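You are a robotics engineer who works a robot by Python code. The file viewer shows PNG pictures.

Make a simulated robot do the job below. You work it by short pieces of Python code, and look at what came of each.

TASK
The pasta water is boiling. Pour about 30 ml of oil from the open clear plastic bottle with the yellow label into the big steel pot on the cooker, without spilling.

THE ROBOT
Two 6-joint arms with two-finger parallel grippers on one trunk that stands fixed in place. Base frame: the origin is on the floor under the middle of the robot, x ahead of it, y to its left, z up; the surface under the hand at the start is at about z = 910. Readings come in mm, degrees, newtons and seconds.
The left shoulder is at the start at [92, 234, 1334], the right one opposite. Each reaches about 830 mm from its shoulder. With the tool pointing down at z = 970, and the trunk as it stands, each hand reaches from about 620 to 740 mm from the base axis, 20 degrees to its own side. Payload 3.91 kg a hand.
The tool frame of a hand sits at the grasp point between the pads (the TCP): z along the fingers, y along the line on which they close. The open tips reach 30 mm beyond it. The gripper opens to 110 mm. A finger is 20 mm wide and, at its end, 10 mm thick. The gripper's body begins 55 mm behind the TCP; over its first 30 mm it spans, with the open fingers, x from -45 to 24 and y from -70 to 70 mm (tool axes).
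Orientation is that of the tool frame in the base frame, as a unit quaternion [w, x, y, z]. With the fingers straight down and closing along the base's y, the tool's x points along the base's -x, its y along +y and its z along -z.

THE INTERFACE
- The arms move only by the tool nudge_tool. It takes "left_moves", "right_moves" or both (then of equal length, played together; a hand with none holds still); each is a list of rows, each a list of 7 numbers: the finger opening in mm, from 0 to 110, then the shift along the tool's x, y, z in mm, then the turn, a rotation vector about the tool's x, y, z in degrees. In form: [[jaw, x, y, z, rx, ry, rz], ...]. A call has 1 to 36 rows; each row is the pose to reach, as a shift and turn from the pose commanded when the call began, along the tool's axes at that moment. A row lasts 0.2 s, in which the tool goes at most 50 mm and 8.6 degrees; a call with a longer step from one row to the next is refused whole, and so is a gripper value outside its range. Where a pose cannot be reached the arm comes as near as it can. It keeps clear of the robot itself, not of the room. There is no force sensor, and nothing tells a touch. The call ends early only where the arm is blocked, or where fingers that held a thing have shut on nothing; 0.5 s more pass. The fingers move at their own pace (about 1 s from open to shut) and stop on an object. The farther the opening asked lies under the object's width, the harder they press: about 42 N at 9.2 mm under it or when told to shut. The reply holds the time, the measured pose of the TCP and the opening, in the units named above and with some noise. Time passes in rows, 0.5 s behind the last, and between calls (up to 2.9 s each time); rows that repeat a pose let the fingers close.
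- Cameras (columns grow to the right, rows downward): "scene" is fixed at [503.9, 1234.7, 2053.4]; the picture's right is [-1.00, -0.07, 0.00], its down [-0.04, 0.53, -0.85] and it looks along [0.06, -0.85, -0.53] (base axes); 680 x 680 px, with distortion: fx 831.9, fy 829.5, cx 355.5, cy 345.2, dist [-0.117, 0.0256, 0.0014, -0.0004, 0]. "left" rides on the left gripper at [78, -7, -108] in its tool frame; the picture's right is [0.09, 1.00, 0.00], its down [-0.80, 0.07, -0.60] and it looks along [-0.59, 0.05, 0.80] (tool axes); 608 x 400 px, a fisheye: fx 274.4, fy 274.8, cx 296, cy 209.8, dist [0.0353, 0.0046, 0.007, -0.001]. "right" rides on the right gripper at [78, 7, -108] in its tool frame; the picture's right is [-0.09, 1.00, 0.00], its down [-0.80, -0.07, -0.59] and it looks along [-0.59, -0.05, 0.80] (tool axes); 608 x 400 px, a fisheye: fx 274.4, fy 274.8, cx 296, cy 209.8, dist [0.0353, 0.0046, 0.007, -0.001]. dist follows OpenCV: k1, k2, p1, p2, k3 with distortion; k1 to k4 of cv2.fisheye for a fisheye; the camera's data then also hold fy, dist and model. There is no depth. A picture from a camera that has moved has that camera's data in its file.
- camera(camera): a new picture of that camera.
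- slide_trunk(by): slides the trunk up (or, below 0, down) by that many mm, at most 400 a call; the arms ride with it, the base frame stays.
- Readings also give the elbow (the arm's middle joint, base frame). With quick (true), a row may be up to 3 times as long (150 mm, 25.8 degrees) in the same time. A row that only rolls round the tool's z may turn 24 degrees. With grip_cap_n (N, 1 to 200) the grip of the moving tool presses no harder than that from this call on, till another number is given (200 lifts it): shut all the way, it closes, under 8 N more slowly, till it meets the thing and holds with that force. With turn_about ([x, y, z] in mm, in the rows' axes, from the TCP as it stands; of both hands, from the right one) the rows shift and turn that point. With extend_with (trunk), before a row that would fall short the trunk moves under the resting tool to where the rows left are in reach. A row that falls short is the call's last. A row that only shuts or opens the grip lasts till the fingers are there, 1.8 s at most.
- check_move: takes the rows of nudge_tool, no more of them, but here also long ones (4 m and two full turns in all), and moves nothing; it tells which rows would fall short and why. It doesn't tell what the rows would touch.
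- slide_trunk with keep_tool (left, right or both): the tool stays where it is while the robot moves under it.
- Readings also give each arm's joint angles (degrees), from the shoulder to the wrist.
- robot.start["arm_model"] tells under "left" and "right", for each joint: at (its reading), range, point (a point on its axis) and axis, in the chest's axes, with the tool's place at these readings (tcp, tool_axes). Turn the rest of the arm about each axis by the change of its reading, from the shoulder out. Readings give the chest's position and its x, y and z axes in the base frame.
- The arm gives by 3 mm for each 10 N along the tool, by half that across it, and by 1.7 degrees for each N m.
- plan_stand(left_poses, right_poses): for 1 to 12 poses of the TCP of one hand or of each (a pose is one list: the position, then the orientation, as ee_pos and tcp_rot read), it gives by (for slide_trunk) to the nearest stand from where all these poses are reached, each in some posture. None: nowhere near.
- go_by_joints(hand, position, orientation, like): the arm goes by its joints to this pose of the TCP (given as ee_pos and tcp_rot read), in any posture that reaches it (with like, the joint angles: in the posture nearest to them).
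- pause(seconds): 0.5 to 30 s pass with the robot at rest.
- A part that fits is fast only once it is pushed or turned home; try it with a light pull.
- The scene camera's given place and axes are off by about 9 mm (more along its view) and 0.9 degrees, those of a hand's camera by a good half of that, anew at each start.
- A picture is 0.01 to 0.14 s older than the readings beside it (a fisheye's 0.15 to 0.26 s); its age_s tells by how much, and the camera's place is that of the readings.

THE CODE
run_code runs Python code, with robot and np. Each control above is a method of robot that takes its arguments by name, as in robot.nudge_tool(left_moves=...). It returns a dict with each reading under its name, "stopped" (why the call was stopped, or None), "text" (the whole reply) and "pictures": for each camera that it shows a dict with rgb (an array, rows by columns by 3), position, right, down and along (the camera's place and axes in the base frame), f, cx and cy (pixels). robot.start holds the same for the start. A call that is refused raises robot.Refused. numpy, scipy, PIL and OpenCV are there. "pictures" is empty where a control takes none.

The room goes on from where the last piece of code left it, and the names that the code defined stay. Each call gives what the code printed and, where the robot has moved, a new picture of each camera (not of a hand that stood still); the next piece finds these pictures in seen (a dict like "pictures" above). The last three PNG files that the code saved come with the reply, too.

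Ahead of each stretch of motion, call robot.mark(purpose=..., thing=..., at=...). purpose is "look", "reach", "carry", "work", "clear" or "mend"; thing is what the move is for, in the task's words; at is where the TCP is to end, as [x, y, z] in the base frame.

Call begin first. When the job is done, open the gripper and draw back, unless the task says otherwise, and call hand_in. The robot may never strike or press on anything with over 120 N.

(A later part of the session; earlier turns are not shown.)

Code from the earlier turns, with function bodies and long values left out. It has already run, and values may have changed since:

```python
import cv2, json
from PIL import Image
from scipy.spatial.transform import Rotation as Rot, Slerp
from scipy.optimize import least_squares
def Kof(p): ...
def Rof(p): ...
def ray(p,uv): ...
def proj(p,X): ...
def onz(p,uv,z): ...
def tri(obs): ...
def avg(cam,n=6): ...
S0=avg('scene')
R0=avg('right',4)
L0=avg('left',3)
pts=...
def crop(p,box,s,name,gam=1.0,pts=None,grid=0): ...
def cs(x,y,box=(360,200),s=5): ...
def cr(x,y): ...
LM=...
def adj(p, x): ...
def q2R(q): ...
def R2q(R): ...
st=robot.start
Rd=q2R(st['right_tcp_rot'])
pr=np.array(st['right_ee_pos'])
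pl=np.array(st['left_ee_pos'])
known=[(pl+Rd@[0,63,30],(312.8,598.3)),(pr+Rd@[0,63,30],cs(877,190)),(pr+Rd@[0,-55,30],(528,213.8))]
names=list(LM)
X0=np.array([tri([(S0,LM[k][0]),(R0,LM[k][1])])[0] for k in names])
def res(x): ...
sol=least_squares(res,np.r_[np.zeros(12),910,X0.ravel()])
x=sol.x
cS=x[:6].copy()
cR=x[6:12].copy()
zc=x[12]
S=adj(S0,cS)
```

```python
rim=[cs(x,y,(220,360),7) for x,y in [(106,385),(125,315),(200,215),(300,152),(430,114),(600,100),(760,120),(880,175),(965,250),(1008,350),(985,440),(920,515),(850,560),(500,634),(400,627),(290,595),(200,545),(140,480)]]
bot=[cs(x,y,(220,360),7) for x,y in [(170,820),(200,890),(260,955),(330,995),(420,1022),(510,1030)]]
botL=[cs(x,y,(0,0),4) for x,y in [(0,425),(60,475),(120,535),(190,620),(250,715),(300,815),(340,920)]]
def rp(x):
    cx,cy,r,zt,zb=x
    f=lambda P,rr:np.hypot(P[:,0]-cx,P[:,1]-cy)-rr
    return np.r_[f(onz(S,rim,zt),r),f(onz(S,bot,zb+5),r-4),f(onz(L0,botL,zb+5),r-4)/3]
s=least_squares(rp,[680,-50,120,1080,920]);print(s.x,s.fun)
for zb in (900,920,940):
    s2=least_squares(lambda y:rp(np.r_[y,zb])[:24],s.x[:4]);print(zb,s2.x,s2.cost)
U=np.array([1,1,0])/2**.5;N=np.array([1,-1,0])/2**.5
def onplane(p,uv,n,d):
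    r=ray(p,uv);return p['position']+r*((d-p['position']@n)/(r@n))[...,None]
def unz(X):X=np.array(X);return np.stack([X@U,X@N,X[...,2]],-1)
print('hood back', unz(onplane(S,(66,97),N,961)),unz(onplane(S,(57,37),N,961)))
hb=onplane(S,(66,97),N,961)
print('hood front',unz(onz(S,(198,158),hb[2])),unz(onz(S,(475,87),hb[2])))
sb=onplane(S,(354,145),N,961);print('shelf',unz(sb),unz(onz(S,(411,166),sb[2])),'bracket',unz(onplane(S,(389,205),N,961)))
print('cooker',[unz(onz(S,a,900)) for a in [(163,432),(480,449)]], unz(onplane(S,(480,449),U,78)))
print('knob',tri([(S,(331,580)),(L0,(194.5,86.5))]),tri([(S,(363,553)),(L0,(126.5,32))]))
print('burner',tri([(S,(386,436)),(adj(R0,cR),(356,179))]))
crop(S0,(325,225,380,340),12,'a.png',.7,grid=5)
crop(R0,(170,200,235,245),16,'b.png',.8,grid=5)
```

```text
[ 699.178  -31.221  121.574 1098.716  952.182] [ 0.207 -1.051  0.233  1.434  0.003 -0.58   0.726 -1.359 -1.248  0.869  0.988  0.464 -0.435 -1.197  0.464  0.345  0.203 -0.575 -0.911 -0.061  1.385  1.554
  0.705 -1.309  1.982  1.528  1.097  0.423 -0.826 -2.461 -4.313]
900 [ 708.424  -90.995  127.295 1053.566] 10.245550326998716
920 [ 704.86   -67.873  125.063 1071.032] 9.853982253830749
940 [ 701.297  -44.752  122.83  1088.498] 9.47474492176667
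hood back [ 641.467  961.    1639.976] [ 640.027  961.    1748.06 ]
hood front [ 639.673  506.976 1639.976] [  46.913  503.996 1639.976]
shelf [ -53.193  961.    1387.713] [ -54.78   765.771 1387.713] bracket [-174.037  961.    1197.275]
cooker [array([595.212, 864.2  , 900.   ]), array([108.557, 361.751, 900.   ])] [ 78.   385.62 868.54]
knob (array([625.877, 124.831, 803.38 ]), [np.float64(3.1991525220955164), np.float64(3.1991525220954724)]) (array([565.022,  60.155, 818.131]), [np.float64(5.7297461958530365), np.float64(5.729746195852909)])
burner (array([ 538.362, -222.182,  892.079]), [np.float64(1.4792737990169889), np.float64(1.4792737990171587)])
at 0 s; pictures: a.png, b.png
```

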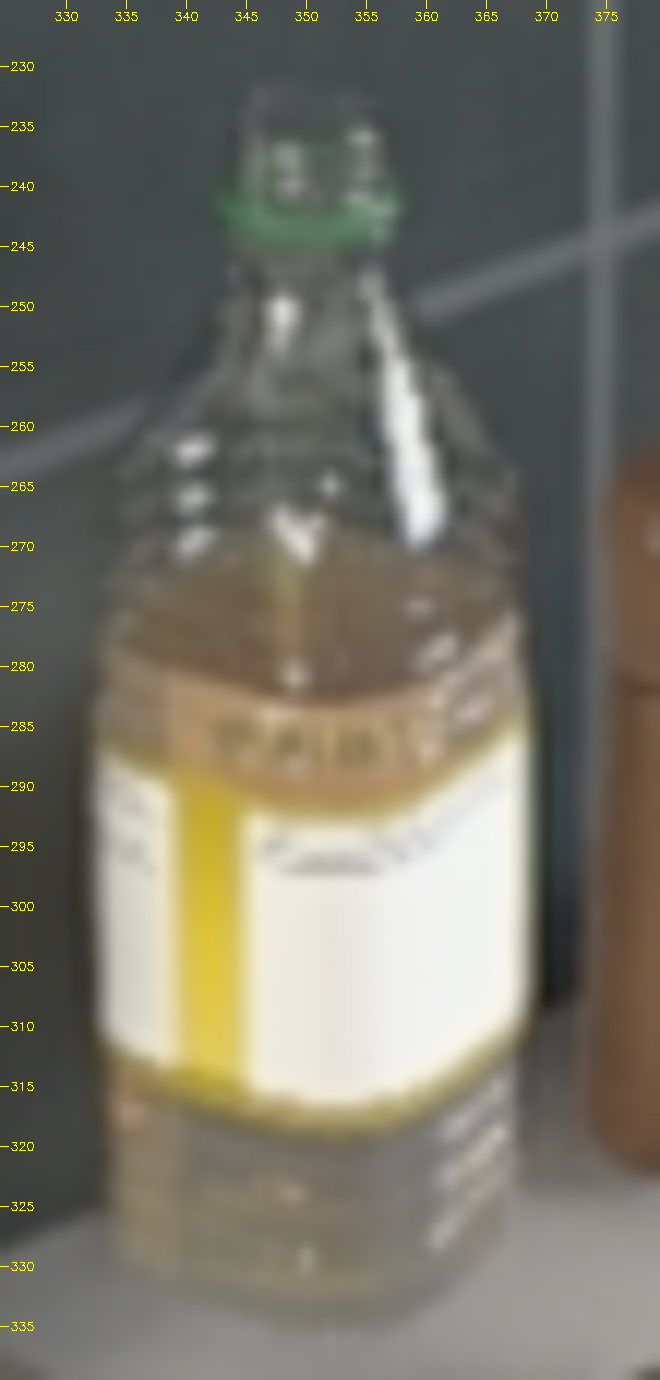

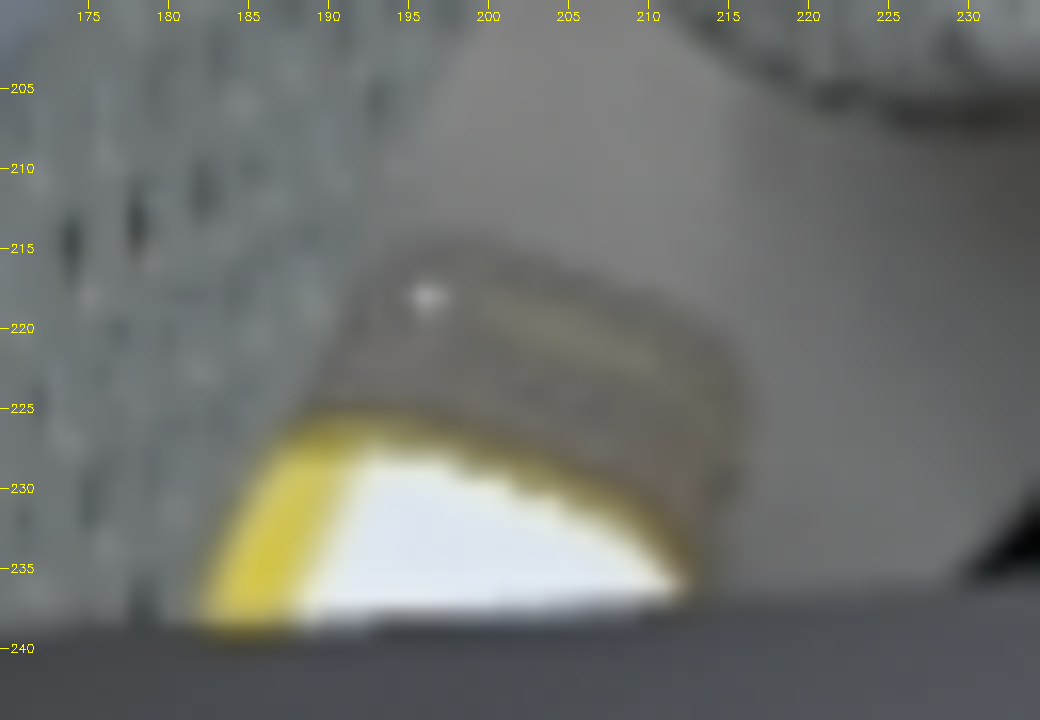

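```python
Rr=adj(R0,cR)
def sup(P,cx,cy,a,psi,e):
    d=P[:,:2]-[cx,cy];c,s=np.cos(np.radians(psi)),np.sin(np.radians(psi))
    x=d@[c,s];y=d@[-s,c];return (abs(x)**e+abs(y)**e)**(1/e)-a
def supc(cx,cy,a,psi,e,z,n=90):
    t=np.linspace(0,2*np.pi,n,endpoint=False);r=a/(abs(np.cos(t))**e+abs(np.sin(t))**e)**(1/e);t=t+np.radians(psi)
    return np.c_[cx+r*np.cos(t),cy+r*np.sin(t),np.full(n,z)]
f=lambda L:[cs(x,y,(325,225),12) for x,y in L]
lb=f([(108,1040),(140,1062),(170,1075),(250,1098),(300,1106),(350,1107),(400,1101),(440,1085),(480,1058),(520,1025)])
lt=f([(105,752),(135,768),(168,780),(250,808),(300,820),(350,822),(400,815),(440,795),(480,768),(520,735)])
bb=f([(120,1265),(200,1305),(280,1326),(350,1330),(410,1315),(460,1280),(500,1240)])
g=lambda L:[cs(x,y,(170,200),16) for x,y in L]
lbR=g([(360,452),(420,458),(480,474),(540,495),(600,520),(650,550),(684,585)])
bbR=g([(400,240),(460,232),(540,255),(620,280),(700,312),(745,350)])
def rb(x):
    cx,cy,a,psi,e,z1,z2=x
    sil=proj(S,supc(cx,cy,a,psi,e,(z1+z2)/2,360))[:,0]
    return np.r_[sup(onz(S,lb,z1),*x[:5])/2,sup(onz(S,lt,z2),*x[:5])/2,sup(onz(Rr,lbR,z1),*x[:5])/1.5,(sup(onz(S,bb,zc+3),*x[:5])+3)/4,(sup(onz(Rr,bbR,zc+3),*x[:5])+3)/4,(sil.min()-332.4)*2,(sil.max()-368.7)*2]
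s=least_squares(rb,[645,-660,41,-45,3.5,960,1030]);print(s.x,s.fun,unz([s.x[0],s.x[1],0]))
B=s.x.copy()
def zat(p,uv,c):
    d=ray(p,uv);t=((np.array(c[:2])-p['position'][:2])@d[:2])/(d[:2]@d[:2]);return p['position']+t*d
print('top',zat(S,(350.3,233.8),B),'ring',zat(S,(350.3,241),B),'oil',zat(S,(350.3,275.7),B))
print('mill top',zat(S,(384.5,259),(560,-712)))
print('tip front mill',onz(S,(383,322.5),zc))
# arm model
AM=st['arm_model']
def fk(q,hand='right',ch=None,full=False):
    m=AM[hand];R=np.eye(3);t=np.zeros(3);pts=[]
    for i in range(7):
        p=np.array(m['point'][i]);pts.append(R@p+t)
        a=np.array(m['axis'][i])
        if np.linalg.norm(a)<.5: continue
        Ri=Rot.from_rotvec(a/np.linalg.norm(a)*np.radians(q[i]-m['at'][i])).as_matrix()
        t=t+R@(p-Ri@p);R=R@Ri
    C=np.array(st['chest axes']).T;c=np.array(st['chest position'])+[0,0,ch or 0]
    P=C@(R@m['tcp']+t)+c;T=C@R@np.array(m['tool_axes']).T
    if full:return P,T,np.array(pts)@C.T+c
    return P,T
print(fk(st['right_joint angles'],full=True))
```

```text
[ 647.871 -653.453   41.769  -28.13     3.01   968.334 1037.852] [ 0.315  0.769  1.052  0.747  0.364  0.271  0.969  1.338  1.557  1.742 -0.33  -0.812 -1.04  -0.394  0.107  0.264  0.744  0.477  0.639  0.836 -1.67  -1.395
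 -1.179 -1.276 -1.294 -1.073 -0.765  0.233  0.197 -0.041 -0.125  0.057  0.066  0.066  0.437  0.209 -0.289 -0.206  0.032  0.094 -0.212 -1.124] [ -3.947 920.175   0.   ]
top [ 647.035 -653.516 1180.056] ring [ 647.114 -653.51  1160.347] oil [ 647.508 -653.481 1062.677]
mill top [ 562.884 -711.914 1084.087]
tip front mill [ 562.884 -687.544  906.392]
(array([ 250.994, -349.596, 1384.165]), array([[-1.   , -0.001,  0.003],
       [-0.001,  1.   ,  0.001],
       [-0.003,  0.001, -1.   ]]), array([[  81.202, -164.801, 1329.84 ],
       [  92.916, -233.607, 1334.314],
       [  75.42 , -327.489, 1377.92 ],
       [  49.346, -543.197, 1492.951],
       [ 118.474, -489.078, 1529.028],
       [ 250.536, -349.679, 1574.17 ],
       [ 250.65 , -349.639, 1519.169]]))
at 0 s; pictures: none, as the robot has not moved
```

```python
def intool(p,P,T):
    q=dict(p);q['position']=T.T@(p['position']-P)
    for k in ['right','down','along']:q[k]=T.T@p[k]
    return q
Rt=intool(Rr,pr,Rd);Rt0=intool(R0,pr,Rd)
for uv in [(112,240),(470,219),(488,243),(93,290),(497,268),(62,355),(531,350)]:
    print(uv,[onplane(Rt,uv,np.array([1,0,0]),xx).round(0) for xx in (12,18,24,30)])
lo=np.array(AM['right']['range'])[:,0];hi=np.array(AM['right']['range'])[:,1];idx=[0,1,3,4,5,6]
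def ik(P,T,q0,hand='right',ch=0):
    def r(y):
        q=np.zeros(7);q[idx]=y;p,t=fk(q,hand,ch);return np.r_[(p-P),Rot.from_matrix(t@T.T).as_rotvec()*300]
    s=least_squares(r,np.clip(np.array(q0,float)[idx],lo[idx]+.01,hi[idx]-.01),bounds=(lo[idx],hi[idx]));q=np.zeros(7);q[idx]=s.x;return q,np.linalg.norm(s.fun)
def allik(P,T,hand='right',ch=0,n=25):
    out=[];rng=np.random.default_rng(0)
    for i in range(n):
        q,e=ik(P,T,rng.uniform(lo,hi),hand,ch)
        if e<1 and not any(abs(q-o).max()<3 for o in out):out.append(q)
    return out
def Tool(az,pitch=0,roll=0):
    # fingers along azimuth az, pitched down; tool x up; roll about tool z
    T=np.array([[0,0,1],[0,-1,0],[1,0,0.]])
    return Rot.from_euler('ZY',[az,pitch],degrees=True).as_matrix()@T@Rot.from_euler('z',roll,degrees=True).as_matrix()
print(Tool(0,90),Tool(0,0,-73))
for nm,P,T in [('grasp',[647,-653,1015],Tool(-30)),('pre',[545,-594,1030],Tool(-30)),('pour',[705,-283,1110],Tool(0,0,-73)),('pour-20',[632,-270,1110],Tool(-20,0,-73)),('pour+15',[760,-276,1110],Tool(15,0,-73)),('graspflip',[647,-653,1030],Tool(-30,0,180))]:
    print(nm)
    for q in allik(np.array(P),T):print('  ',q.round(0),fk(q,full=True)[2][3].round(0))
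crop(R0,(470,190,580,290),9,'a.png',.6,grid=10)
crop(S0,(500,90,620,250),7,'b.png',.6,grid=10)
```

```text
(112, 240) [array([ 12., -78., -37.]), array([ 18., -70., -44.]), array([ 24., -62., -51.]), array([ 30., -54., -58.])]
(470, 219) [array([ 12.,  69., -38.]), array([ 18.,  64., -45.]), array([ 24.,  58., -51.]), array([ 30.,  52., -58.])]
(488, 243) [array([ 12.,  70., -52.]), array([ 18.,  64., -57.]), array([ 24.,  58., -63.]), array([ 30.,  52., -68.])]
(93, 290) [array([ 12., -72., -64.]), array([ 18., -64., -69.]), array([ 24., -57., -73.]), array([ 30., -50., -77.])]
(497, 268) [array([ 12.,  67., -63.]), array([ 18.,  61., -67.]), array([ 24.,  56., -72.]), array([ 30.,  50., -76.])]
(62, 355) [array([ 12., -70., -91.]), array([ 18., -63., -92.]), array([ 24., -56., -94.]), array([ 30., -49., -96.])]
(531, 350) [array([ 12.,  63., -92.]), array([ 18.,  58., -94.]), array([ 24.,  53., -96.]), array([ 30.,  48., -97.])]
[[ 1.  0.  0.]
 [ 0. -1.  0.]
 [ 0.  0. -1.]] [[ 0.     0.     1.   ]
 [ 0.956 -0.292  0.   ]
 [ 0.292  0.956  0.   ]]
grasp
   [ 22.  39.   0.  49.  78.  15. 141.] [ 223. -449. 1089.]
   [  22.   39.    0.   49. -102.  -15.  -39.] [ 223. -449. 1089.]
pre
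   [ -1.  42.   0.  85. 123.  27. 100.] [  94. -468. 1069.]
   [ -1.  42.   0.  85. -57. -27. -79.] [  94. -468. 1069.]
pour
   [ 22.  13.   0.  90.  -1. -22. 121.] [ 239. -306. 1023.]
pour-20
   [ 14.  -2.   0. 104. -45. -35. 144.] [ 187. -221.  995.]
   [ 14.  -2.   0. 104. 135.  35. -36.] [ 187. -220.  995.]
pour+15
   [ 32.  18.   0.  72.  63. -19.  64.] [ 290. -330. 1061.]
   [  32.   18.    0.   72. -117.   19. -116.] [ 290. -330. 1061.]
graspflip
   [ 21.  40.   0.  52. -90. -14. 130.] [ 218. -455. 1091.]
   [ 21.  40.   0.  52.  90.  14. -50.] [ 218. -455. 1091.]
at 0 s; pictures: a.png, b.png
```

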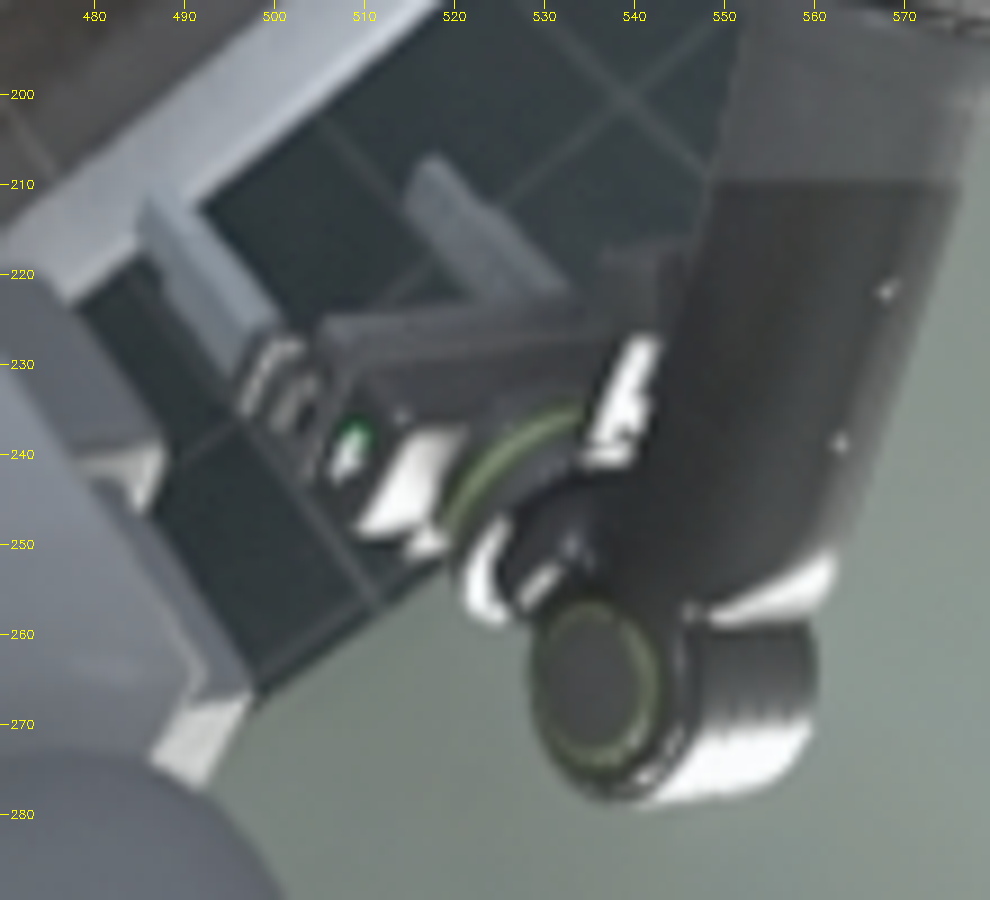

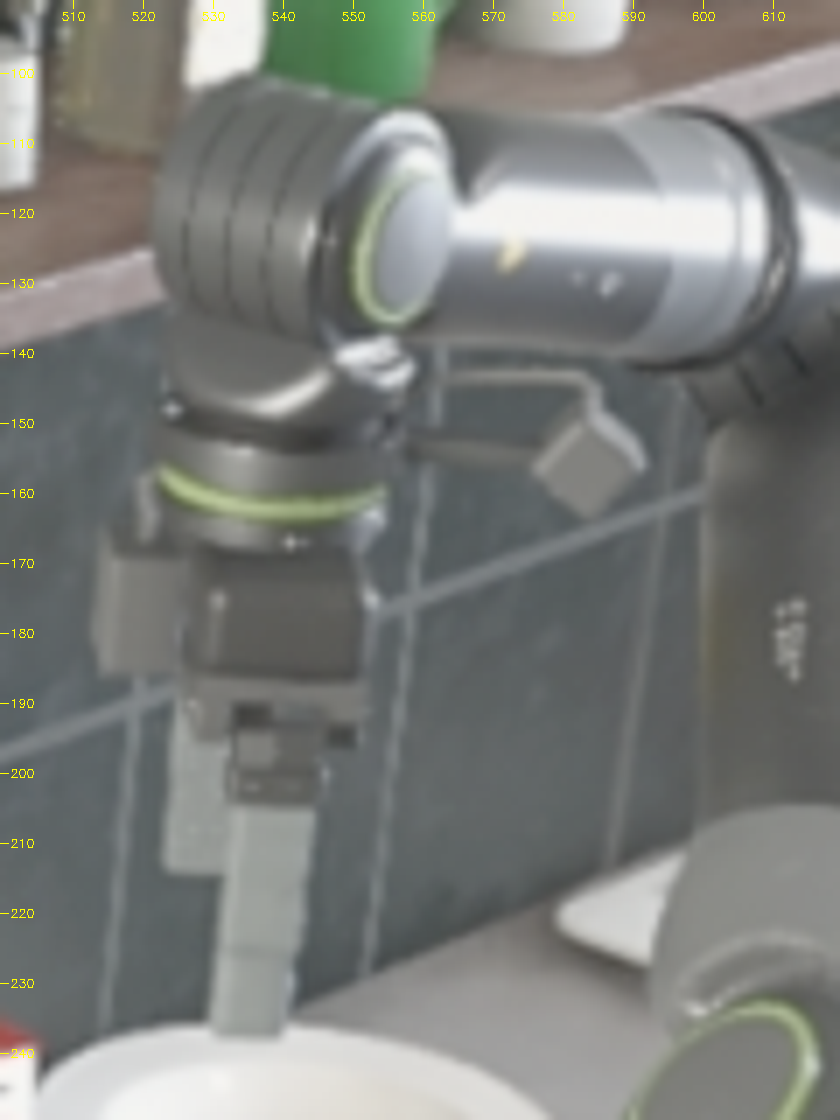

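```python
print('grate',tri([(S,(419.9,411.9)),(Rr,(326.5,152.5))]))
q0=np.array(st['right_joint angles'])
Bc=np.array([647,-653,0.])
def hd(az):return np.array([np.cos(np.radians(az)),np.sin(np.radians(az)),0])
Ppre=Bc-170*hd(-30)+[0,0,1095];Tpre=Tool(-30)
q1,e=ik(Ppre,Tpre,[-1,42,0,85,123,27,100]);print(Ppre,q1,e)
for s in np.linspace(0,1,11):
    q=q0+(q1-q0)*s;P,T,pp=fk(q,full=True)
    print(round(s,1),P.round(0),'unz',unz(P).round(0),'z',T[:,2].round(2),'elb',pp[3].round(0),'wr',pp[5].round(0))
Pc=pr.copy();Tc=q2R([0,0,1,0])
def rows(poses,jaw):
    jaw=np.broadcast_to(jaw,len(poses))
    return [[float(j)]+(Tc.T@(P-Pc)).tolist()+Rot.from_matrix(Tc.T@T).as_rotvec(degrees=True).tolist() for (P,T),j in zip(poses,jaw)]
def steps(poses):
    o=[];a=(Pc,Tc)
    for b in poses:o.append((np.linalg.norm(b[0]-a[0]),np.degrees(Rot.from_matrix(a[1].T@b[1]).magnitude())));a=b
    return np.array(o)
```

```text
grate (array([ 459.736, -298.64 ,  901.897]), [np.float64(3.6415759473172633), np.float64(3.6415759473171656)])
[ 499.776 -568.    1095.   ] [-10.463  50.606   0.    105.469 139.504  39.31   90.333] 3.6927895576168255e-13
0.0 [ 251. -350. 1384.] unz [ -70.  425. 1384.] z [ 0.  0. -1.] elb [  49. -543. 1493.] wr [ 251. -350. 1574.]
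0.1 [ 239. -296. 1382.] unz [ -41.  378. 1382.] z [-0.24  0.39 -0.89] elb [  80. -558. 1466.] wr [ 285. -370. 1551.]
0.2 [ 231. -260. 1412.] unz [ -20.  347. 1412.] z [-0.45  0.69 -0.57] elb [ 105. -570. 1433.] wr [ 317. -391. 1521.]
0.3 [ 242. -251. 1461.] unz [  -6.  349. 1461.] z [-0.54  0.84 -0.12] elb [ 124. -578. 1394.] wr [ 344. -410. 1483.]
0.4 [ 277. -276. 1507.] unz [   1.  391. 1507.] z [-0.47  0.81  0.36] elb [ 135. -581. 1352.] wr [ 366. -429. 1438.]
0.5 [ 334. -328. 1530.] unz [   4.  468. 1530.] z [-0.26  0.61  0.75] elb [ 138. -581. 1307.] wr [ 382. -445. 1388.]
0.6 [ 400. -399. 1513.] unz [   0.  565. 1513.] z [0.05 0.31 0.95] elb [ 133. -575. 1262.] wr [ 390. -459. 1333.]
0.7 [ 461. -472. 1451.] unz [  -8.  660. 1451.] z [ 0.37 -0.02  0.93] elb [ 121. -565. 1219.] wr [ 390. -469. 1274.]
0.8 [ 502. -531. 1349.] unz [ -21.  731. 1349.] z [ 0.64 -0.3   0.71] elb [ 102. -550. 1178.] wr [ 380. -475. 1214.]
0.9 [ 515. -565. 1224.] unz [ -35.  764. 1224.] z [ 0.8  -0.46  0.37] elb [  77. -530. 1141.] wr [ 362. -477. 1154.]
1.0 [ 500. -568. 1095.] unz [ -48.  755. 1095.] z [ 0.87 -0.5   0.  ] elb [  47. -505. 1109.] wr [ 335. -473. 1095.]
at 0 s; pictures: none, as the robot has not moved
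```

```python
q1,e=ik(Ppre,Tpre,[-10,50,0,105,-40,-39,-90]);print(Ppre,q1,e)
def ease(n):
    t=np.arange(1,n+1)/n;return t-np.sin(2*np.pi*t)/(2*np.pi)*.85
def jpath(qa,qb,A,Bp,ss,hand='right',ch=0):
    Pa,Ta=fk(qa,hand,ch);Pb,Tb=fk(qb,hand,ch);out=[]
    ra=Rot.from_matrix(A[1]@Ta.T).as_rotvec();rb_=Rot.from_matrix(Bp[1]@Tb.T).as_rotvec()
    for s in ss:
        P,T=fk(qa+(qb-qa)*s,hand,ch)
        out.append((P+(1-s)*(A[0]-Pa)+s*(Bp[0]-Pb),(Rot.from_rotvec((1-s)*ra+s*rb_)*Rot.from_matrix(T)).as_matrix()))
    return out
for s in np.linspace(0,1,11):
    q=q0+(q1-q0)*s;P,T,pp=fk(q,full=True)
    print(round(s,1),P.round(0),'unz',unz(P).round(0),'z',T[:,2].round(2),'x',T[:,0].round(2),'elb',pp[3].round(0),'wr',pp[5].round(0))
path=jpath(q0,q1,(Pc,Tc),(Ppre,Tpre),ease(32));print(steps(path).max(0))
print(robot.check_move(right_moves=rows(path,110))['text'])
```

```text
[ 499.776 -568.    1095.   ] [-10.466  50.618   0.    105.455 -40.508 -39.317 -89.639] 2.492874977385e-13
0.0 [ 251. -350. 1384.] unz [ -70.  425. 1384.] z [ 0.  0. -1.] x [-1. -0. -0.] elb [  49. -543. 1493.] wr [ 251. -350. 1574.]
0.1 [ 300. -314. 1370.] unz [ -10.  434. 1370.] z [ 0.08  0.3  -0.95] x [-1.    0.08 -0.06] elb [  80. -558. 1466.] wr [ 285. -370. 1551.]
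0.2 [ 347. -284. 1366.] unz [  44.  446. 1366.] z [ 0.16  0.56 -0.81] x [-0.98  0.21 -0.04] elb [ 105. -570. 1433.] wr [ 317. -391. 1521.]
0.3 [ 394. -267. 1368.] unz [  90.  468. 1368.] z [ 0.26  0.75 -0.6 ] x [-0.93  0.36  0.04] elb [ 124. -578. 1394.] wr [ 344. -410. 1483.]
0.4 [ 442. -268. 1370.] unz [ 123.  502. 1370.] z [ 0.4   0.85 -0.36] x [-0.85  0.48  0.19] elb [ 135. -581. 1352.] wr [ 367. -429. 1438.]
0.5 [ 488. -289. 1366.] unz [ 141.  550. 1366.] z [ 0.56  0.82 -0.12] x [-0.74  0.56  0.39] elb [ 138. -581. 1307.] wr [ 382. -445. 1388.]
0.6 [ 529. -330. 1347.] unz [ 141.  607. 1347.] z [0.73 0.68 0.07] x [-0.58  0.56  0.59] elb [ 133. -575. 1262.] wr [ 390. -459. 1333.]
0.7 [ 557. -385. 1310.] unz [ 121.  666. 1310.] z [0.88 0.44 0.19] x [-0.41  0.49  0.77] elb [ 121. -565. 1219.] wr [ 390. -469. 1274.]
0.8 [ 565. -449. 1253.] unz [  81.  717. 1253.] z [0.97 0.14 0.2 ] x [-0.24  0.36  0.9 ] elb [ 102. -550. 1178.] wr [ 380. -475. 1214.]
0.9 [ 547. -513. 1179.] unz [  24.  750. 1179.] z [ 0.97 -0.19  0.13] x [-0.1   0.18  0.98] elb [  77. -530. 1141.] wr [ 362. -477. 1154.]
1.0 [ 500. -568. 1095.] unz [ -48.  755. 1095.] z [ 0.87 -0.5   0.  ] x [-0. -0.  1.] elb [  47. -505. 1109.] wr [ 335. -473. 1095.]
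[41.061 12.432]
right hand would fall short: row 25 (row 25: joint 4 at its end (1 is at the shoulder); short by 28.0 mm and 323.0 degrees; another posture of the arm reaches the last pose; with extend_with the robot looks for a place from which the rows are in reach)
at 0 s; pictures: scene
```

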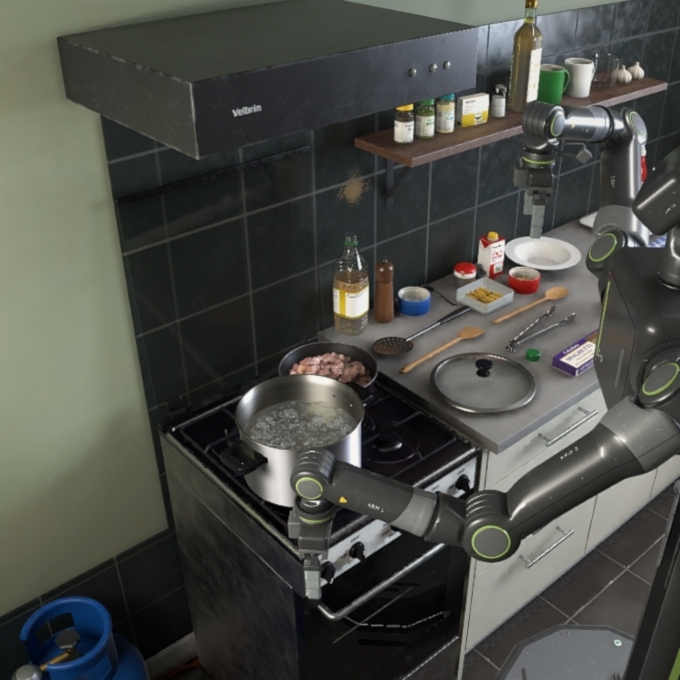

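```python
def mkvox(zs,As,Es,h=1.5):
    g=np.arange(-48+h/2,48,h);z=np.arange(h/2,zs[-1],h)
    X,Y,Z=np.meshgrid(g,g,z,indexing='ij');a=np.interp(Z,zs,As);e=np.interp(Z,zs,Es)
    r=(abs(X)**e+abs(Y)**e)**(1/e);w=np.clip((a-r)/h+.5,0,1);m=w>0
    return np.c_[X[m],Y[m],Z[m]],w[m]*h**3/1000,h
def vol(V,n,d):return float((V[1]*np.clip((d-V[0]@n)/V[2]+.5,0,1)).sum())
V=mkvox([0,8,178,192,205,220,245,274],[35,40.5,40.5,38,31,19,13,12],[3,3,3,2.6,2.2,2,2,2])
v0=vol(V,np.array([0,0,1.]),156);print(V[1].sum(),v0)
for th in range(60,82,2):
    n=np.array([0,-np.sin(np.radians(th)),np.cos(np.radians(th))]);print(th,round(vol(V,n,n@[0,12,274])-v0),end='; ')
print()
pot=np.array([706,-80,0.])
for ch in (0,60,110):
  for az in (-25,-15,-5,5,15):
    for pit in (0,-8):
        T=Tool(az,pit,-75);m=T[:,0].copy();m[2]=0;m/=np.linalg.norm(m)
        P=pot-50*m+[0,0,1155]-164*T[:,0]
        q,e=ik(P,T,[22,13,0,90,-90,-25,-160],ch=ch);print(ch,az,pit,P.round(0),q.round(0),round(e,1),fk(q,ch=ch,full=True)[2][3].round(0))
def camat(P,T,ct=None):
    ct=ct or Rt;q=dict(ct);q['position']=P+T@ct['position']
    for k in ['right','down','along']:q[k]=T@ct[k]
    return q
for s in (.78,.82,.86,.9):
    P,T=fk(q0+(q1-q0)*s);print(s,(q0+(q1-q0)*s).round(0),proj(camat(P,T),[[706,-80,1065],[647,-653,1180],[647,-653,906]]).round(0).tolist())
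```

```text
1218.4946867817105 898.4591006767932
60 307; 62 301; 64 292; 66 279; 68 263; 70 243; 72 217; 74 183; 76 138; 78 77; 80 -7; 
0 -25 0 [ 618. -269. 1113.] [  12.   -6.    0.   92.  -91.  -29. -172.] 67.4 [ 174. -197.  993.]
0 -25 -8 [ 625. -272. 1113.] [  13.   -4.    0.   93.  -92.  -28. -172.] 33.5 [ 179. -207.  994.]
0 -15 0 [ 652. -281. 1113.] [  16.    3.    0.   88.  -81.  -20. -172.] 66.7 [ 198. -249.  999.]
0 -15 -8 [ 660. -283. 1113.] [  16.    4.    0.   89.  -82.  -19. -172.] 31.1 [ 202. -253. 1000.]
0 -5 0 [ 688. -288. 1113.] [  20.   10.    0.   81.  -73.   -9. -172.] 61.8 [ 227. -288. 1014.]
0 -5 -8 [ 696. -288. 1113.] [  21.   10.    0.   83.  -74.   -9. -172.] 25.0 [ 229. -289. 1015.]
0 5 0 [ 724. -288. 1113.] [  25.   16.    0.   85. -163.   19.  -75.] 0.0 [ 255. -322. 1036.]
0 5 -8 [ 732. -287. 1113.] [  26.   15.    0.   79. -150.    6.  -89.] 0.0 [ 258. -315. 1036.]
0 15 0 [ 760. -281. 1113.] [  32.   19.    0.   72. -117.   19. -118.] 0.0 [ 290. -334. 1062.]
0 15 -8 [ 767. -279. 1113.] [  33.   18.    0.   66.  -73.   14. -163.] 0.0 [ 296. -325. 1063.]
60 -25 0 [ 618. -269. 1113.] [  10.   -5.    0.   89.  -90.  -28. -172.] 35.9 [ 163. -200. 1050.]
60 -25 -8 [ 625. -272. 1113.] [  11.   -4.    0.   90.  -91.  -27. -172.] 2.1 [ 167. -207. 1050.]
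60 -15 0 [ 652. -281. 1113.] [  14.    2.    0.   85.  -81.  -19. -172.] 36.1 [ 186. -246. 1055.]
60 -15 -8 [ 660. -283. 1113.] [  14.    3.    0.   86.  -82.  -18. -172.] 0.6 [ 189. -250. 1056.]
60 -5 0 [ 688. -288. 1113.] [  18.    9.    0.   78.  -74.   -8. -172.] 32.1 [ 216. -283. 1068.]
60 -5 -8 [ 696. -288. 1113.] [  19.    9.    0.   79.  -86.   -8. -160.] 0.0 [ 218. -283. 1069.]
60 5 0 [ 724. -288. 1113.] [  23.   14.    0.   76. -149.    9.  -92.] 0.0 [ 245. -311. 1087.]
60 5 -8 [ 732. -287. 1113.] [  24.   14.    0.   72.  -69.    3. -172.] 11.8 [ 250. -307. 1089.]
60 15 0 [ 760. -281. 1113.] [  31.   17.    0.   62.  -85.   16. -153.] 0.0 [ 286. -322. 1115.]
60 15 -8 [ 767. -279. 1113.] [  31.   16.    0.   61.  -65.   15. -172.] 21.8 [ 287. -318. 1115.]
110 -25 0 [ 618. -269. 1113.] [   9.   -5.    0.   86.  -89.  -28. -172.] 9.4 [ 157. -203. 1099.]
110 -25 -8 [ 625. -272. 1113.] [  10.   -4.    0.   81. -108.  -29. -153.] 0.0 [ 165. -210. 1100.]
110 -15 0 [ 652. -281. 1113.] [  13.    2.    0.   81.  -81.  -18. -172.] 10.1 [ 180. -245. 1103.]
110 -15 -8 [ 660. -283. 1113.] [  14.    3.    0.   77. -111.  -19. -142.] 0.0 [ 188. -248. 1105.]
110 -5 0 [ 688. -288. 1113.] [  17.    8.    0.   75.  -75.   -7. -172.] 6.8 [ 210. -279. 1115.]
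110 -5 -8 [ 696. -288. 1113.] [  19.    8.    0.   69. -139.  -12. -108.] 0.0 [ 219. -277. 1119.]
110 5 0 [ 724. -288. 1113.] [  23.   13.    0.   66.  -70.    5. -172.] 0.2 [ 245. -302. 1135.]
110 5 -8 [ 732. -287. 1113.] [  23.   13.    0.   69.  -70.    4. -172.] 36.3 [ 243. -302. 1134.]
110 15 0 [ 760. -281. 1113.] [  30.   16.    0.   55.  -68.   17. -172.] 11.4 [ 285. -315. 1162.]
110 15 -8 [ 767. -279. 1113.] [  29.   15.    0.   59.  -66.   16. -172.] 46.2 [ 279. -314. 1158.]
0.78 [  1.  66.   0. 111. -41.  -8. -99.] [[54.0, 200.0], [464.0, 320.0], [349.0, 429.0]]
0.82 [ -1.  63.   0. 110. -41. -14. -98.] [[29.0, 207.0], [460.0, 265.0], [360.0, 398.0]]
0.86 [ -3.  60.   0. 109. -41. -19. -96.] [[2.0, 218.0], [444.0, 207.0], [364.0, 365.0]]
0.9 [ -5.  57.   0. 108. -41. -25. -94.] [[-26.0, 231.0], [415.0, 148.0], [359.0, 329.0]]
at 0 s; pictures: none, as the robot has not moved
```

```python
lo_=lo.copy();lo[4]=-260
for az in (-25,-30,-35):
  for pit in (18,22,26,30):
    o=[]
    for back,up in ((8,0),(50,25),(90,60),(130,120),(8,120)):
        q,e=ik(Bc-back*hd(az)+[0,0,1005+up],Tool(az,pit),[22,40,0,60,-150,25,10]);o.append(q[4:].round(0).tolist())
    print(az,pit,o)
lo[4]=lo_[4]
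def Bot(az,tilt):  # bottle frame: x = axis, z = tilt axis (horizontal)
    return Tool(az,0,-tilt)
for pit in (22,26):
  G=Tool(0).T@Tool(0,pit)
  for az in (20,25,30,35,40):
    o=[]
    for tilt in (50,81):
        Tb=Bot(az,tilt);P=pot-50*hd(az+90)+[0,0,1155+(81-tilt)*2.5]-174*Tb[:,0]-8*Tb[:,2]
        q,e=ik(P,Tb@G,[25,15,0,80,-130,20,-100]);o+=[P.round(0),q.round(0),round(e,1)]
    print(pit,az,*o)
```

```text
-25 18 [[-166.0, 15.0, 30.0], [-173.0, 23.0, 44.0], [-176.0, 31.0, 54.0], [-175.0, 39.0, 68.0], [-159.0, 32.0, 32.0]]
-25 22 [[-159.0, 20.0, 23.0], [-165.0, 28.0, 37.0], [-168.0, 35.0, 48.0], [-167.0, 42.0, 63.0], [-154.0, 36.0, 28.0]]
-25 26 [[-154.0, 25.0, 19.0], [-159.0, 32.0, 32.0], [-161.0, 38.0, 44.0], [-160.0, 44.0, 59.0], [-150.0, 41.0, 25.0]]
-25 30 [[-150.0, 30.0, 16.0], [-154.0, 37.0, 28.0], [-156.0, 42.0, 40.0], [-153.0, 47.0, 54.0], [-146.0, 45.0, 22.0]]
-30 18 [[-183.0, 20.0, 46.0], [-183.0, 29.0, 52.0], [-182.0, 38.0, 57.0], [-178.0, 48.0, 66.0], [-168.0, 36.0, 40.0]]
-30 22 [[-173.0, 24.0, 38.0], [-175.0, 33.0, 46.0], [-175.0, 41.0, 53.0], [-171.0, 51.0, 62.0], [-163.0, 41.0, 36.0]]
-30 26 [[-166.0, 28.0, 32.0], [-169.0, 37.0, 41.0], [-168.0, 45.0, 49.0], [-165.0, 53.0, 59.0], [-158.0, 45.0, 32.0]]
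-30 30 [[-161.0, 33.0, 27.0], [-163.0, 41.0, 37.0], [-163.0, 48.0, 45.0], [-159.0, 56.0, 56.0], [-154.0, 49.0, 29.0]]
-35 18 [[-192.0, 25.0, 56.0], [-190.0, 35.0, 57.0], [-187.0, 45.0, 59.0], [-181.0, 56.0, 64.0], [-175.0, 41.0, 46.0]]
-35 22 [[-183.0, 29.0, 47.0], [-182.0, 38.0, 51.0], [-180.0, 48.0, 55.0], [-175.0, 59.0, 61.0], [-170.0, 45.0, 42.0]]
-35 26 [[-176.0, 32.0, 41.0], [-176.0, 42.0, 47.0], [-174.0, 51.0, 52.0], [-169.0, 62.0, 59.0], [-165.0, 49.0, 38.0]]
-35 30 [[-170.0, 36.0, 36.0], [-170.0, 46.0, 43.0], [-169.0, 55.0, 49.0], [-164.0, 64.0, 56.0], [-161.0, 53.0, 35.0]]
22 20 [ 761. -255. 1121.] [  35.   15.    0.   80. -164.   38.  -51.] 18.4 [ 774. -291. 1128.] [  35.   17.    0.   73. -164.   20.  -80.] 26.2
22 25 [ 776. -249. 1121.] [  37.   14.    0.   76. -162.   36.  -55.] 0.0 [ 793. -284. 1128.] [  37.   16.    0.   69. -164.   19.  -81.] 1.6
22 30 [ 791. -243. 1121.] [  40.   15.    0.   70. -150.   34.  -65.] 0.0 [ 810. -276. 1128.] [  41.   17.    0.   62. -143.   17. -101.] 0.0
22 35 [ 805. -235. 1121.] [  43.   16.    0.   64. -138.   34.  -77.] 0.0 [ 827. -266. 1128.] [  45.   17.    0.   55. -118.   18. -126.] 0.0
22 40 [ 818. -226. 1121.] [  46.   17.    0.   57. -126.   34.  -90.] 0.0 [ 842. -255. 1128.] [  49.   17.    0.   45.  -96.   21. -149.] 0.0
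26 20 [ 761. -255. 1121.] [  36.   16.    0.   79. -164.   41.  -50.] 33.4 [ 774. -291. 1128.] [  35.   18.    0.   72. -164.   21.  -79.] 45.6
26 25 [ 776. -249. 1121.] [  38.   14.    0.   76. -164.   39.  -53.] 11.0 [ 793. -284. 1128.] [  38.   16.    0.   68. -164.   19.  -81.] 21.0
26 30 [ 791. -243. 1121.] [  40.   14.    0.   72. -159.   38.  -59.] 0.0 [ 810. -276. 1128.] [  40.   15.    0.   64. -161.   18.  -85.] 0.0
26 35 [ 805. -235. 1121.] [  43.   15.    0.   66. -148.   36.  -69.] 0.0 [ 827. -266. 1128.] [  44.   16.    0.   57. -137.   16. -109.] 0.0
26 40 [ 818. -226. 1121.] [  46.   16.    0.   59. -137.   35.  -81.] 0.0 [ 842. -255. 1128.] [  48.   16.    0.   48. -111.   17. -135.] 0.0
at 0 s; pictures: none, as the robot has not moved
```

```python
HP=np.array([[x,y,z] for x in(-10,10) for y in(-66,66) for z in(30,-20)]+[[x,y,z] for x in(-45,24) for y in(-70,70) for z in(-55,-110)]+[[100,y,z] for y in(-15,30) for z in(-100,-135)])
def boxd(X,l,h):return np.linalg.norm(np.maximum(0,np.maximum(np.array(l)-X,X-np.array(h))),axis=-1).min()
def clear(P,T):
    X=unz(P+HP@T.T);return dict(hood=round(boxd(X,[47,504,1640],[640,961,1750])),shelf=round(boxd(X,[-1000,765,1362],[-53,961,1700])),bottle=round(boxd(X,[-48,875,906],[40,961,1180])))
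for qv in ([-1,63,0,110,139,14,82],[-3,60,0,116,130,18,92],[-2,58,0,120,125,20,95]):
    qv=np.array(qv,float);Pv,Tv=fk(qv);Pa=fk(q0)[0];d=(Pv-Pa)/np.linalg.norm(Pv-Pa)
    print(qv,proj(camat(Pv,Tv),[[706,-80,1065],[647,-653,1180],[647,-653,906]]).round(0).tolist())
    for s in np.linspace(0,1,11):
        P,T,pp=fk(q0+(qv-q0)*s,full=True)
        print(round(s,1),P.round(0),round(np.linalg.norm(np.cross(P-Pa,d))),'z',T[:,2].round(2),clear(P,T))
for az in (-30,-25,-20,-15,-10):
    o=[]
    for tilt in (50,81):
        Tb=Bot(az,tilt);P=pot-50*hd(az+90)+[0,0,1150+(81-tilt)*2.5]-168*Tb[:,0]
        q,e=ik(P,Tb,[14,0,0,100,135,35,-40]);o+=[P.round(0),q.round(0),round(e,1)]
    print(az,*o, robot.plan_stand(right_poses=[P.tolist()+R2q(Tb)])['text'])
```

```text
[ -1.  63.   0. 110. 139.  14.  82.] [[25.0, 204.0], [455.0, 267.0], [355.0, 399.0]]
0.0 [ 251. -350. 1384.] 0 z [ 0.  0. -1.] {'hood': 179, 'shelf': 259, 'bottle': 437}
0.1 [ 241. -290. 1386.] 54 z [-0.2   0.4  -0.89] {'hood': 164, 'shelf': 279, 'bottle': 468}
0.2 [ 236. -247. 1420.] 93 z [-0.36  0.72 -0.59] {'hood': 147, 'shelf': 315, 'bottle': 495}
0.3 [ 249. -230. 1473.] 129 z [-0.42  0.89 -0.16] {'hood': 76, 'shelf': 307, 'bottle': 482}
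0.4 [ 286. -245. 1525.] 169 z [-0.34  0.9   0.29] {'hood': 63, 'shelf': 237, 'bottle': 474}
0.5 [ 344. -287. 1556.] 205 z [-0.12  0.75  0.64] {'hood': 60, 'shelf': 179, 'bottle': 407}
0.6 [ 414. -344. 1550.] 221 z [0.17 0.53 0.83] {'hood': 34, 'shelf': 139, 'bottle': 336}
0.7 [ 481. -400. 1505.] 206 z [0.48 0.29 0.83] {'hood': 95, 'shelf': 85, 'bottle': 290}
0.8 [ 532. -443. 1426.] 157 z [0.74 0.11 0.66] {'hood': 144, 'shelf': 77, 'bottle': 210}
0.9 [ 559. -465. 1332.] 83 z [0.91 0.04 0.42] {'hood': 238, 'shelf': 43, 'bottle': 164}
1.0 [ 563. -464. 1240.] 0 z [0.98 0.07 0.2 ] {'hood': 324, 'shelf': 102, 'bottle': 115}
[ -3.  60.   0. 116. 130.  18.  92.] [[60.0, 238.0], [480.0, 263.0], [394.0, 404.0]]
0.0 [ 251. -350. 1384.] 0 z [ 0.  0. -1.] {'hood': 179, 'shelf': 259, 'bottle': 437}
0.1 [ 241. -292. 1381.] 54 z [-0.2   0.38 -0.9 ] {'hood': 169, 'shelf': 279, 'bottle': 466}
0.2 [ 233. -248. 1409.] 93 z [-0.38  0.69 -0.62] {'hood': 157, 'shelf': 316, 'bottle': 493}
0.3 [ 242. -229. 1456.] 123 z [-0.45  0.87 -0.21] {'hood': 88, 'shelf': 313, 'bottle': 479}
0.4 [ 273. -238. 1504.] 155 z [-0.39  0.89  0.23] {'hood': 76, 'shelf': 254, 'bottle': 475}
0.5 [ 325. -272. 1535.] 184 z [-0.2   0.77  0.6 ] {'hood': 87, 'shelf': 206, 'bottle': 414}
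0.6 [ 389. -321. 1534.] 199 z [0.09 0.57 0.82] {'hood': 47, 'shelf': 166, 'bottle': 351}
0.7 [ 454. -371. 1496.] 188 z [0.4  0.35 0.85] {'hood': 105, 'shelf': 111, 'bottle': 306}
0.8 [ 506. -412. 1426.] 146 z [0.67 0.17 0.72] {'hood': 147, 'shelf': 110, 'bottle': 231}
0.9 [ 536. -433. 1337.] 79 z [0.86 0.07 0.5 ] {'hood': 234, 'shelf': 74, 'bottle': 203}
1.0 [ 543. -433. 1247.] 0 z [0.96 0.08 0.28] {'hood': 326, 'shelf': 122, 'bottle': 145}
[ -2.  58.   0. 120. 125.  20.  95.] [[80.0, 268.0], [490.0, 289.0], [411.0, 428.0]]
0.0 [ 251. -350. 1384.] 0 z [ 0.  0. -1.] {'hood': 179, 'shelf': 259, 'bottle': 437}
0.1 [ 240. -293. 1379.] 55 z [-0.2   0.37 -0.91] {'hood': 172, 'shelf': 280, 'bottle': 466}
0.2 [ 231. -249. 1404.] 95 z [-0.38  0.67 -0.63] {'hood': 163, 'shelf': 317, 'bottle': 493}
0.3 [ 235. -228. 1448.] 124 z [-0.47  0.85 -0.23] {'hood': 96, 'shelf': 317, 'bottle': 481}
0.4 [ 261. -233. 1495.] 152 z [-0.43  0.88  0.2 ] {'hood': 85, 'shelf': 267, 'bottle': 480}
0.5 [ 309. -262. 1527.] 177 z [-0.26  0.78  0.57] {'hood': 102, 'shelf': 224, 'bottle': 425}
0.6 [ 370. -305. 1531.] 188 z [0.01 0.59 0.81] {'hood': 49, 'shelf': 185, 'bottle': 369}
0.7 [ 433. -351. 1500.] 176 z [0.32 0.38 0.87] {'hood': 105, 'shelf': 132, 'bottle': 327}
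0.8 [ 486. -388. 1438.] 137 z [0.6  0.2  0.78] {'hood': 137, 'shelf': 131, 'bottle': 254}
0.9 [ 520. -408. 1357.] 75 z [0.81 0.1  0.58] {'hood': 216, 'shelf': 97, 'bottle': 233}
1.0 [ 532. -407. 1272.] 0 z [0.93 0.1  0.37] {'hood': 314, 'shelf': 129, 'bottle': 182}
-30 [ 617. -235. 1120.] [ 15. -14.   0. 103. 113.  40.  -5.] 0.0 [ 598. -267. 1124.] [ 12.  -9.   0. 108. 121.  41. -40.] 0.0 by: 0.0
-25 [ 630. -242. 1120.] [ 16.  -9.   0. 103. 123.  38.  -9.] 0.0 [ 615. -276. 1124.] [ 14.  -4.   0. 107. 130.  40. -43.] 0.0 by: 0.0
-20 [ 645. -248. 1120.] [ 17.  -5.   0. 102. 133.  36. -13.] 0.0 [ 632. -283. 1124.] [ 15.   1.   0. 105. 140.  38. -45.] 0.0 by: 0.0
-15 [ 660. -253. 1120.] [ 18.  -1.   0. 100. 142.  33. -17.] 0.0 [ 650. -289. 1124.] [ 17.   6.   0. 103. 149.  35. -48.] 0.0 by: 0.0
-10 [ 675. -256. 1120.] [ 20.   3.   0.  98. 152.  31. -22.] 0.0 [ 669. -293. 1124.] [ 18.  10.   0. 100. 158.  31. -52.] 0.0 by: 0.0
at 0 s; pictures: scene
```

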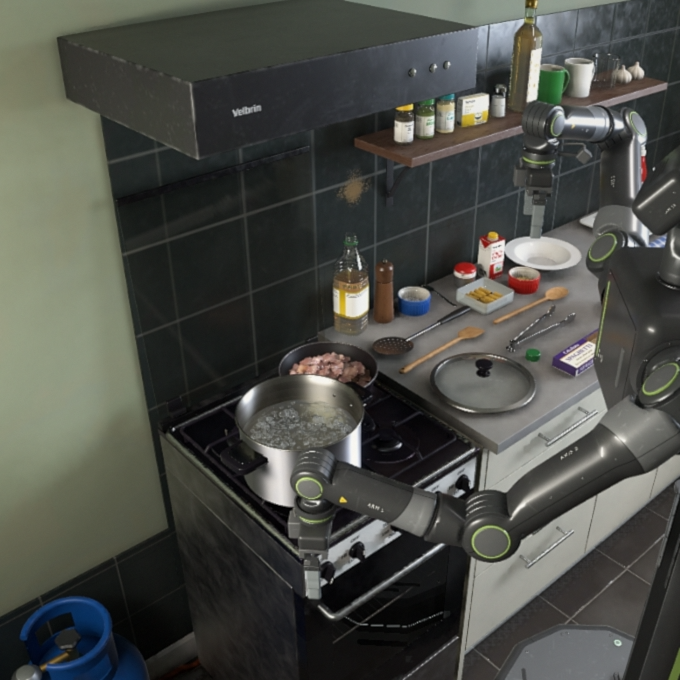

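```python
qv=q0+(q1-q0)*.84;Pv,Tv=fk(qv);print(qv)
for d in (1,2,3,4):
  for off in (0,):
    q5s=np.r_[np.linspace(q0[5],d,24)[1:],-d+off,-3*d,qv[5]]
    ss=(q5s-q0[5])/(qv[5]-q0[5])
    path=jpath(q0,qv,(Pc,Tc),(Pv,Tv),ss)
    print(d,steps(path).max(0),robot.check_move(right_moves=rows(path,110))['text'])
```

```text
[ -1.991  61.495   0.    109.446 -40.507 -16.53  -96.657]
1 [87.011 20.808] right hand would fall short: row 14, 15, 16, 17, 18, 19, 20, 21, 22 (row 14: joint 6 at its end (1 is at the shoulder); short by 14.0 mm and 6.0 degrees; another posture of the arm reaches the last pose; with extend_with the robot looks for a place from which the rows are in reach)
2 [68.86  16.193] right hand would fall short: row 14, 15, 16, 17, 18, 19, 20, 21, 22 (row 14: joint 6 at its end (1 is at the shoulder); short by 9.0 mm and 3.0 degrees; another posture of the arm reaches the last pose; with extend_with the robot looks for a place from which the rows are in reach)
3 [50.034 11.578] right hand would fall short: row 14, 15, 16, 17, 18, 19, 20, 21, 22 (row 14: joint 6 at its end (1 is at the shoulder); short by 8.0 mm and 3.0 degrees; another posture of the arm reaches the last pose; with extend_with the robot looks for a place from which the rows are in reach)
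4 [50.644 12.31 ] right hand would fall short: row 14, 15, 16, 17, 18, 19, 20, 21, 22 (row 14: joint 6 at its end (1 is at the shoulder); short by 6.0 mm and 2.0 degrees; another posture of the arm reaches the last pose; with extend_with the robot looks for a place from which the rows are in reach)
at 0 s; pictures: scene
```

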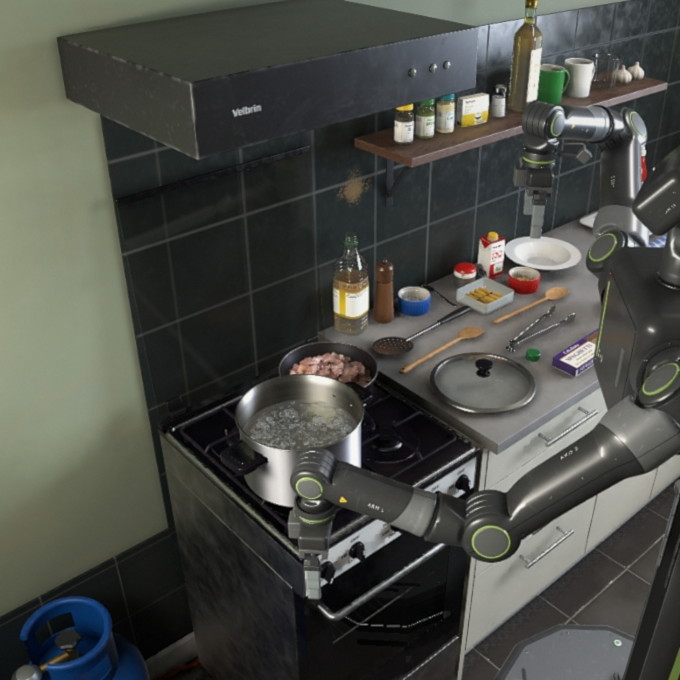

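```python
Pv=np.array([500,-440,1235.]);Tv=Tool(10,0,-12)
qv,e=ik(Pv,Tv,[-2,61,0,109,0,-16,-130]);print(qv,e,proj(camat(Pv,Tv),[[706,-80,1065],[647,-653,1180],[647,-653,906]]).round(0).tolist())
Pa=fk(q0)[0];d=(Pv-Pa)/np.linalg.norm(Pv-Pa)
for s in np.linspace(0,1,11):
    P,T,pp=fk(q0+(qv-q0)*s,full=True)
    print(round(s,1),P.round(0),round(np.linalg.norm(np.cross(P-Pa,d))),'z',T[:,2].round(2),clear(P,T))
def lin(A,Bp,ss):
    sl=Slerp([0,1],Rot.from_matrix([A[1],Bp[1]]));return [(A[0]+(Bp[0]-A[0])*s,sl(min(1,max(0,s))).as_matrix()) for s in ss]
q=qv
for P,T in lin((Pv,Tv),(Ppre,Tpre),np.linspace(0,1,6)):
    q,e=ik(P,T,q);print(P.round(0),q.round(0),round(e,1),clear(P,T))
```

```text
[-21.526  89.71    0.    121.748 -54.22  -25.238 -55.618] 3.135354747577637e-13 [[109.0, 176.0], [491.0, 208.0], [405.0, 332.0]]
0.0 [ 251. -350. 1384.] 0 z [ 0.  0. -1.] {'hood': 179, 'shelf': 259, 'bottle': 437}
0.1 [ 290. -325. 1365.] 37 z [ 0.07  0.19 -0.98] {'hood': 165, 'shelf': 243, 'bottle': 422}
0.2 [ 328. -303. 1350.] 70 z [ 0.14  0.37 -0.92] {'hood': 163, 'shelf': 232, 'bottle': 401}
0.3 [ 364. -288. 1337.] 97 z [ 0.23  0.52 -0.82] {'hood': 176, 'shelf': 226, 'bottle': 382}
0.4 [ 400. -280. 1327.] 116 z [ 0.33  0.63 -0.7 ] {'hood': 184, 'shelf': 225, 'bottle': 368}
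0.5 [ 433. -282. 1316.] 126 z [ 0.46  0.68 -0.57] {'hood': 198, 'shelf': 207, 'bottle': 357}
0.6 [ 462. -295. 1305.] 125 z [ 0.59  0.69 -0.43] {'hood': 203, 'shelf': 171, 'bottle': 317}
0.7 [ 486. -318. 1292.] 112 z [ 0.72  0.63 -0.3 ] {'hood': 220, 'shelf': 140, 'bottle': 270}
0.8 [ 502. -352. 1275.] 87 z [ 0.83  0.52 -0.18] {'hood': 246, 'shelf': 129, 'bottle': 228}
0.9 [ 507. -393. 1256.] 49 z [ 0.93  0.36 -0.08] {'hood': 276, 'shelf': 129, 'bottle': 194}
1.0 [ 500. -440. 1235.] 0 z [0.98 0.17 0.  ] {'hood': 315, 'shelf': 120, 'bottle': 151}
[ 500. -440. 1235.] [-22.  90.   0. 122. -54. -25. -56.] 0.0 {'hood': 315, 'shelf': 120, 'bottle': 151}
[ 500. -466. 1207.] [-19.  79.   0. 120. -43. -26. -73.] 0.0 {'hood': 346, 'shelf': 140, 'bottle': 126}
[ 500. -491. 1179.] [-17.  70.   0. 118. -37. -29. -83.] 0.0 {'hood': 375, 'shelf': 156, 'bottle': 109}
[ 500. -517. 1151.] [-15.  62.   0. 115. -36. -32. -88.] 0.0 {'hood': 403, 'shelf': 165, 'bottle': 96}
[ 500. -542. 1123.] [-13.  56.   0. 111. -38. -36. -90.] 0.0 {'hood': 430, 'shelf': 178, 'bottle': 90}
[ 500. -568. 1095.] [-10.  51.   0. 105. -41. -39. -90.] 0.0 {'hood': 458, 'shelf': 194, 'bottle': 93}
at 0 s; pictures: none, as the robot has not moved
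```

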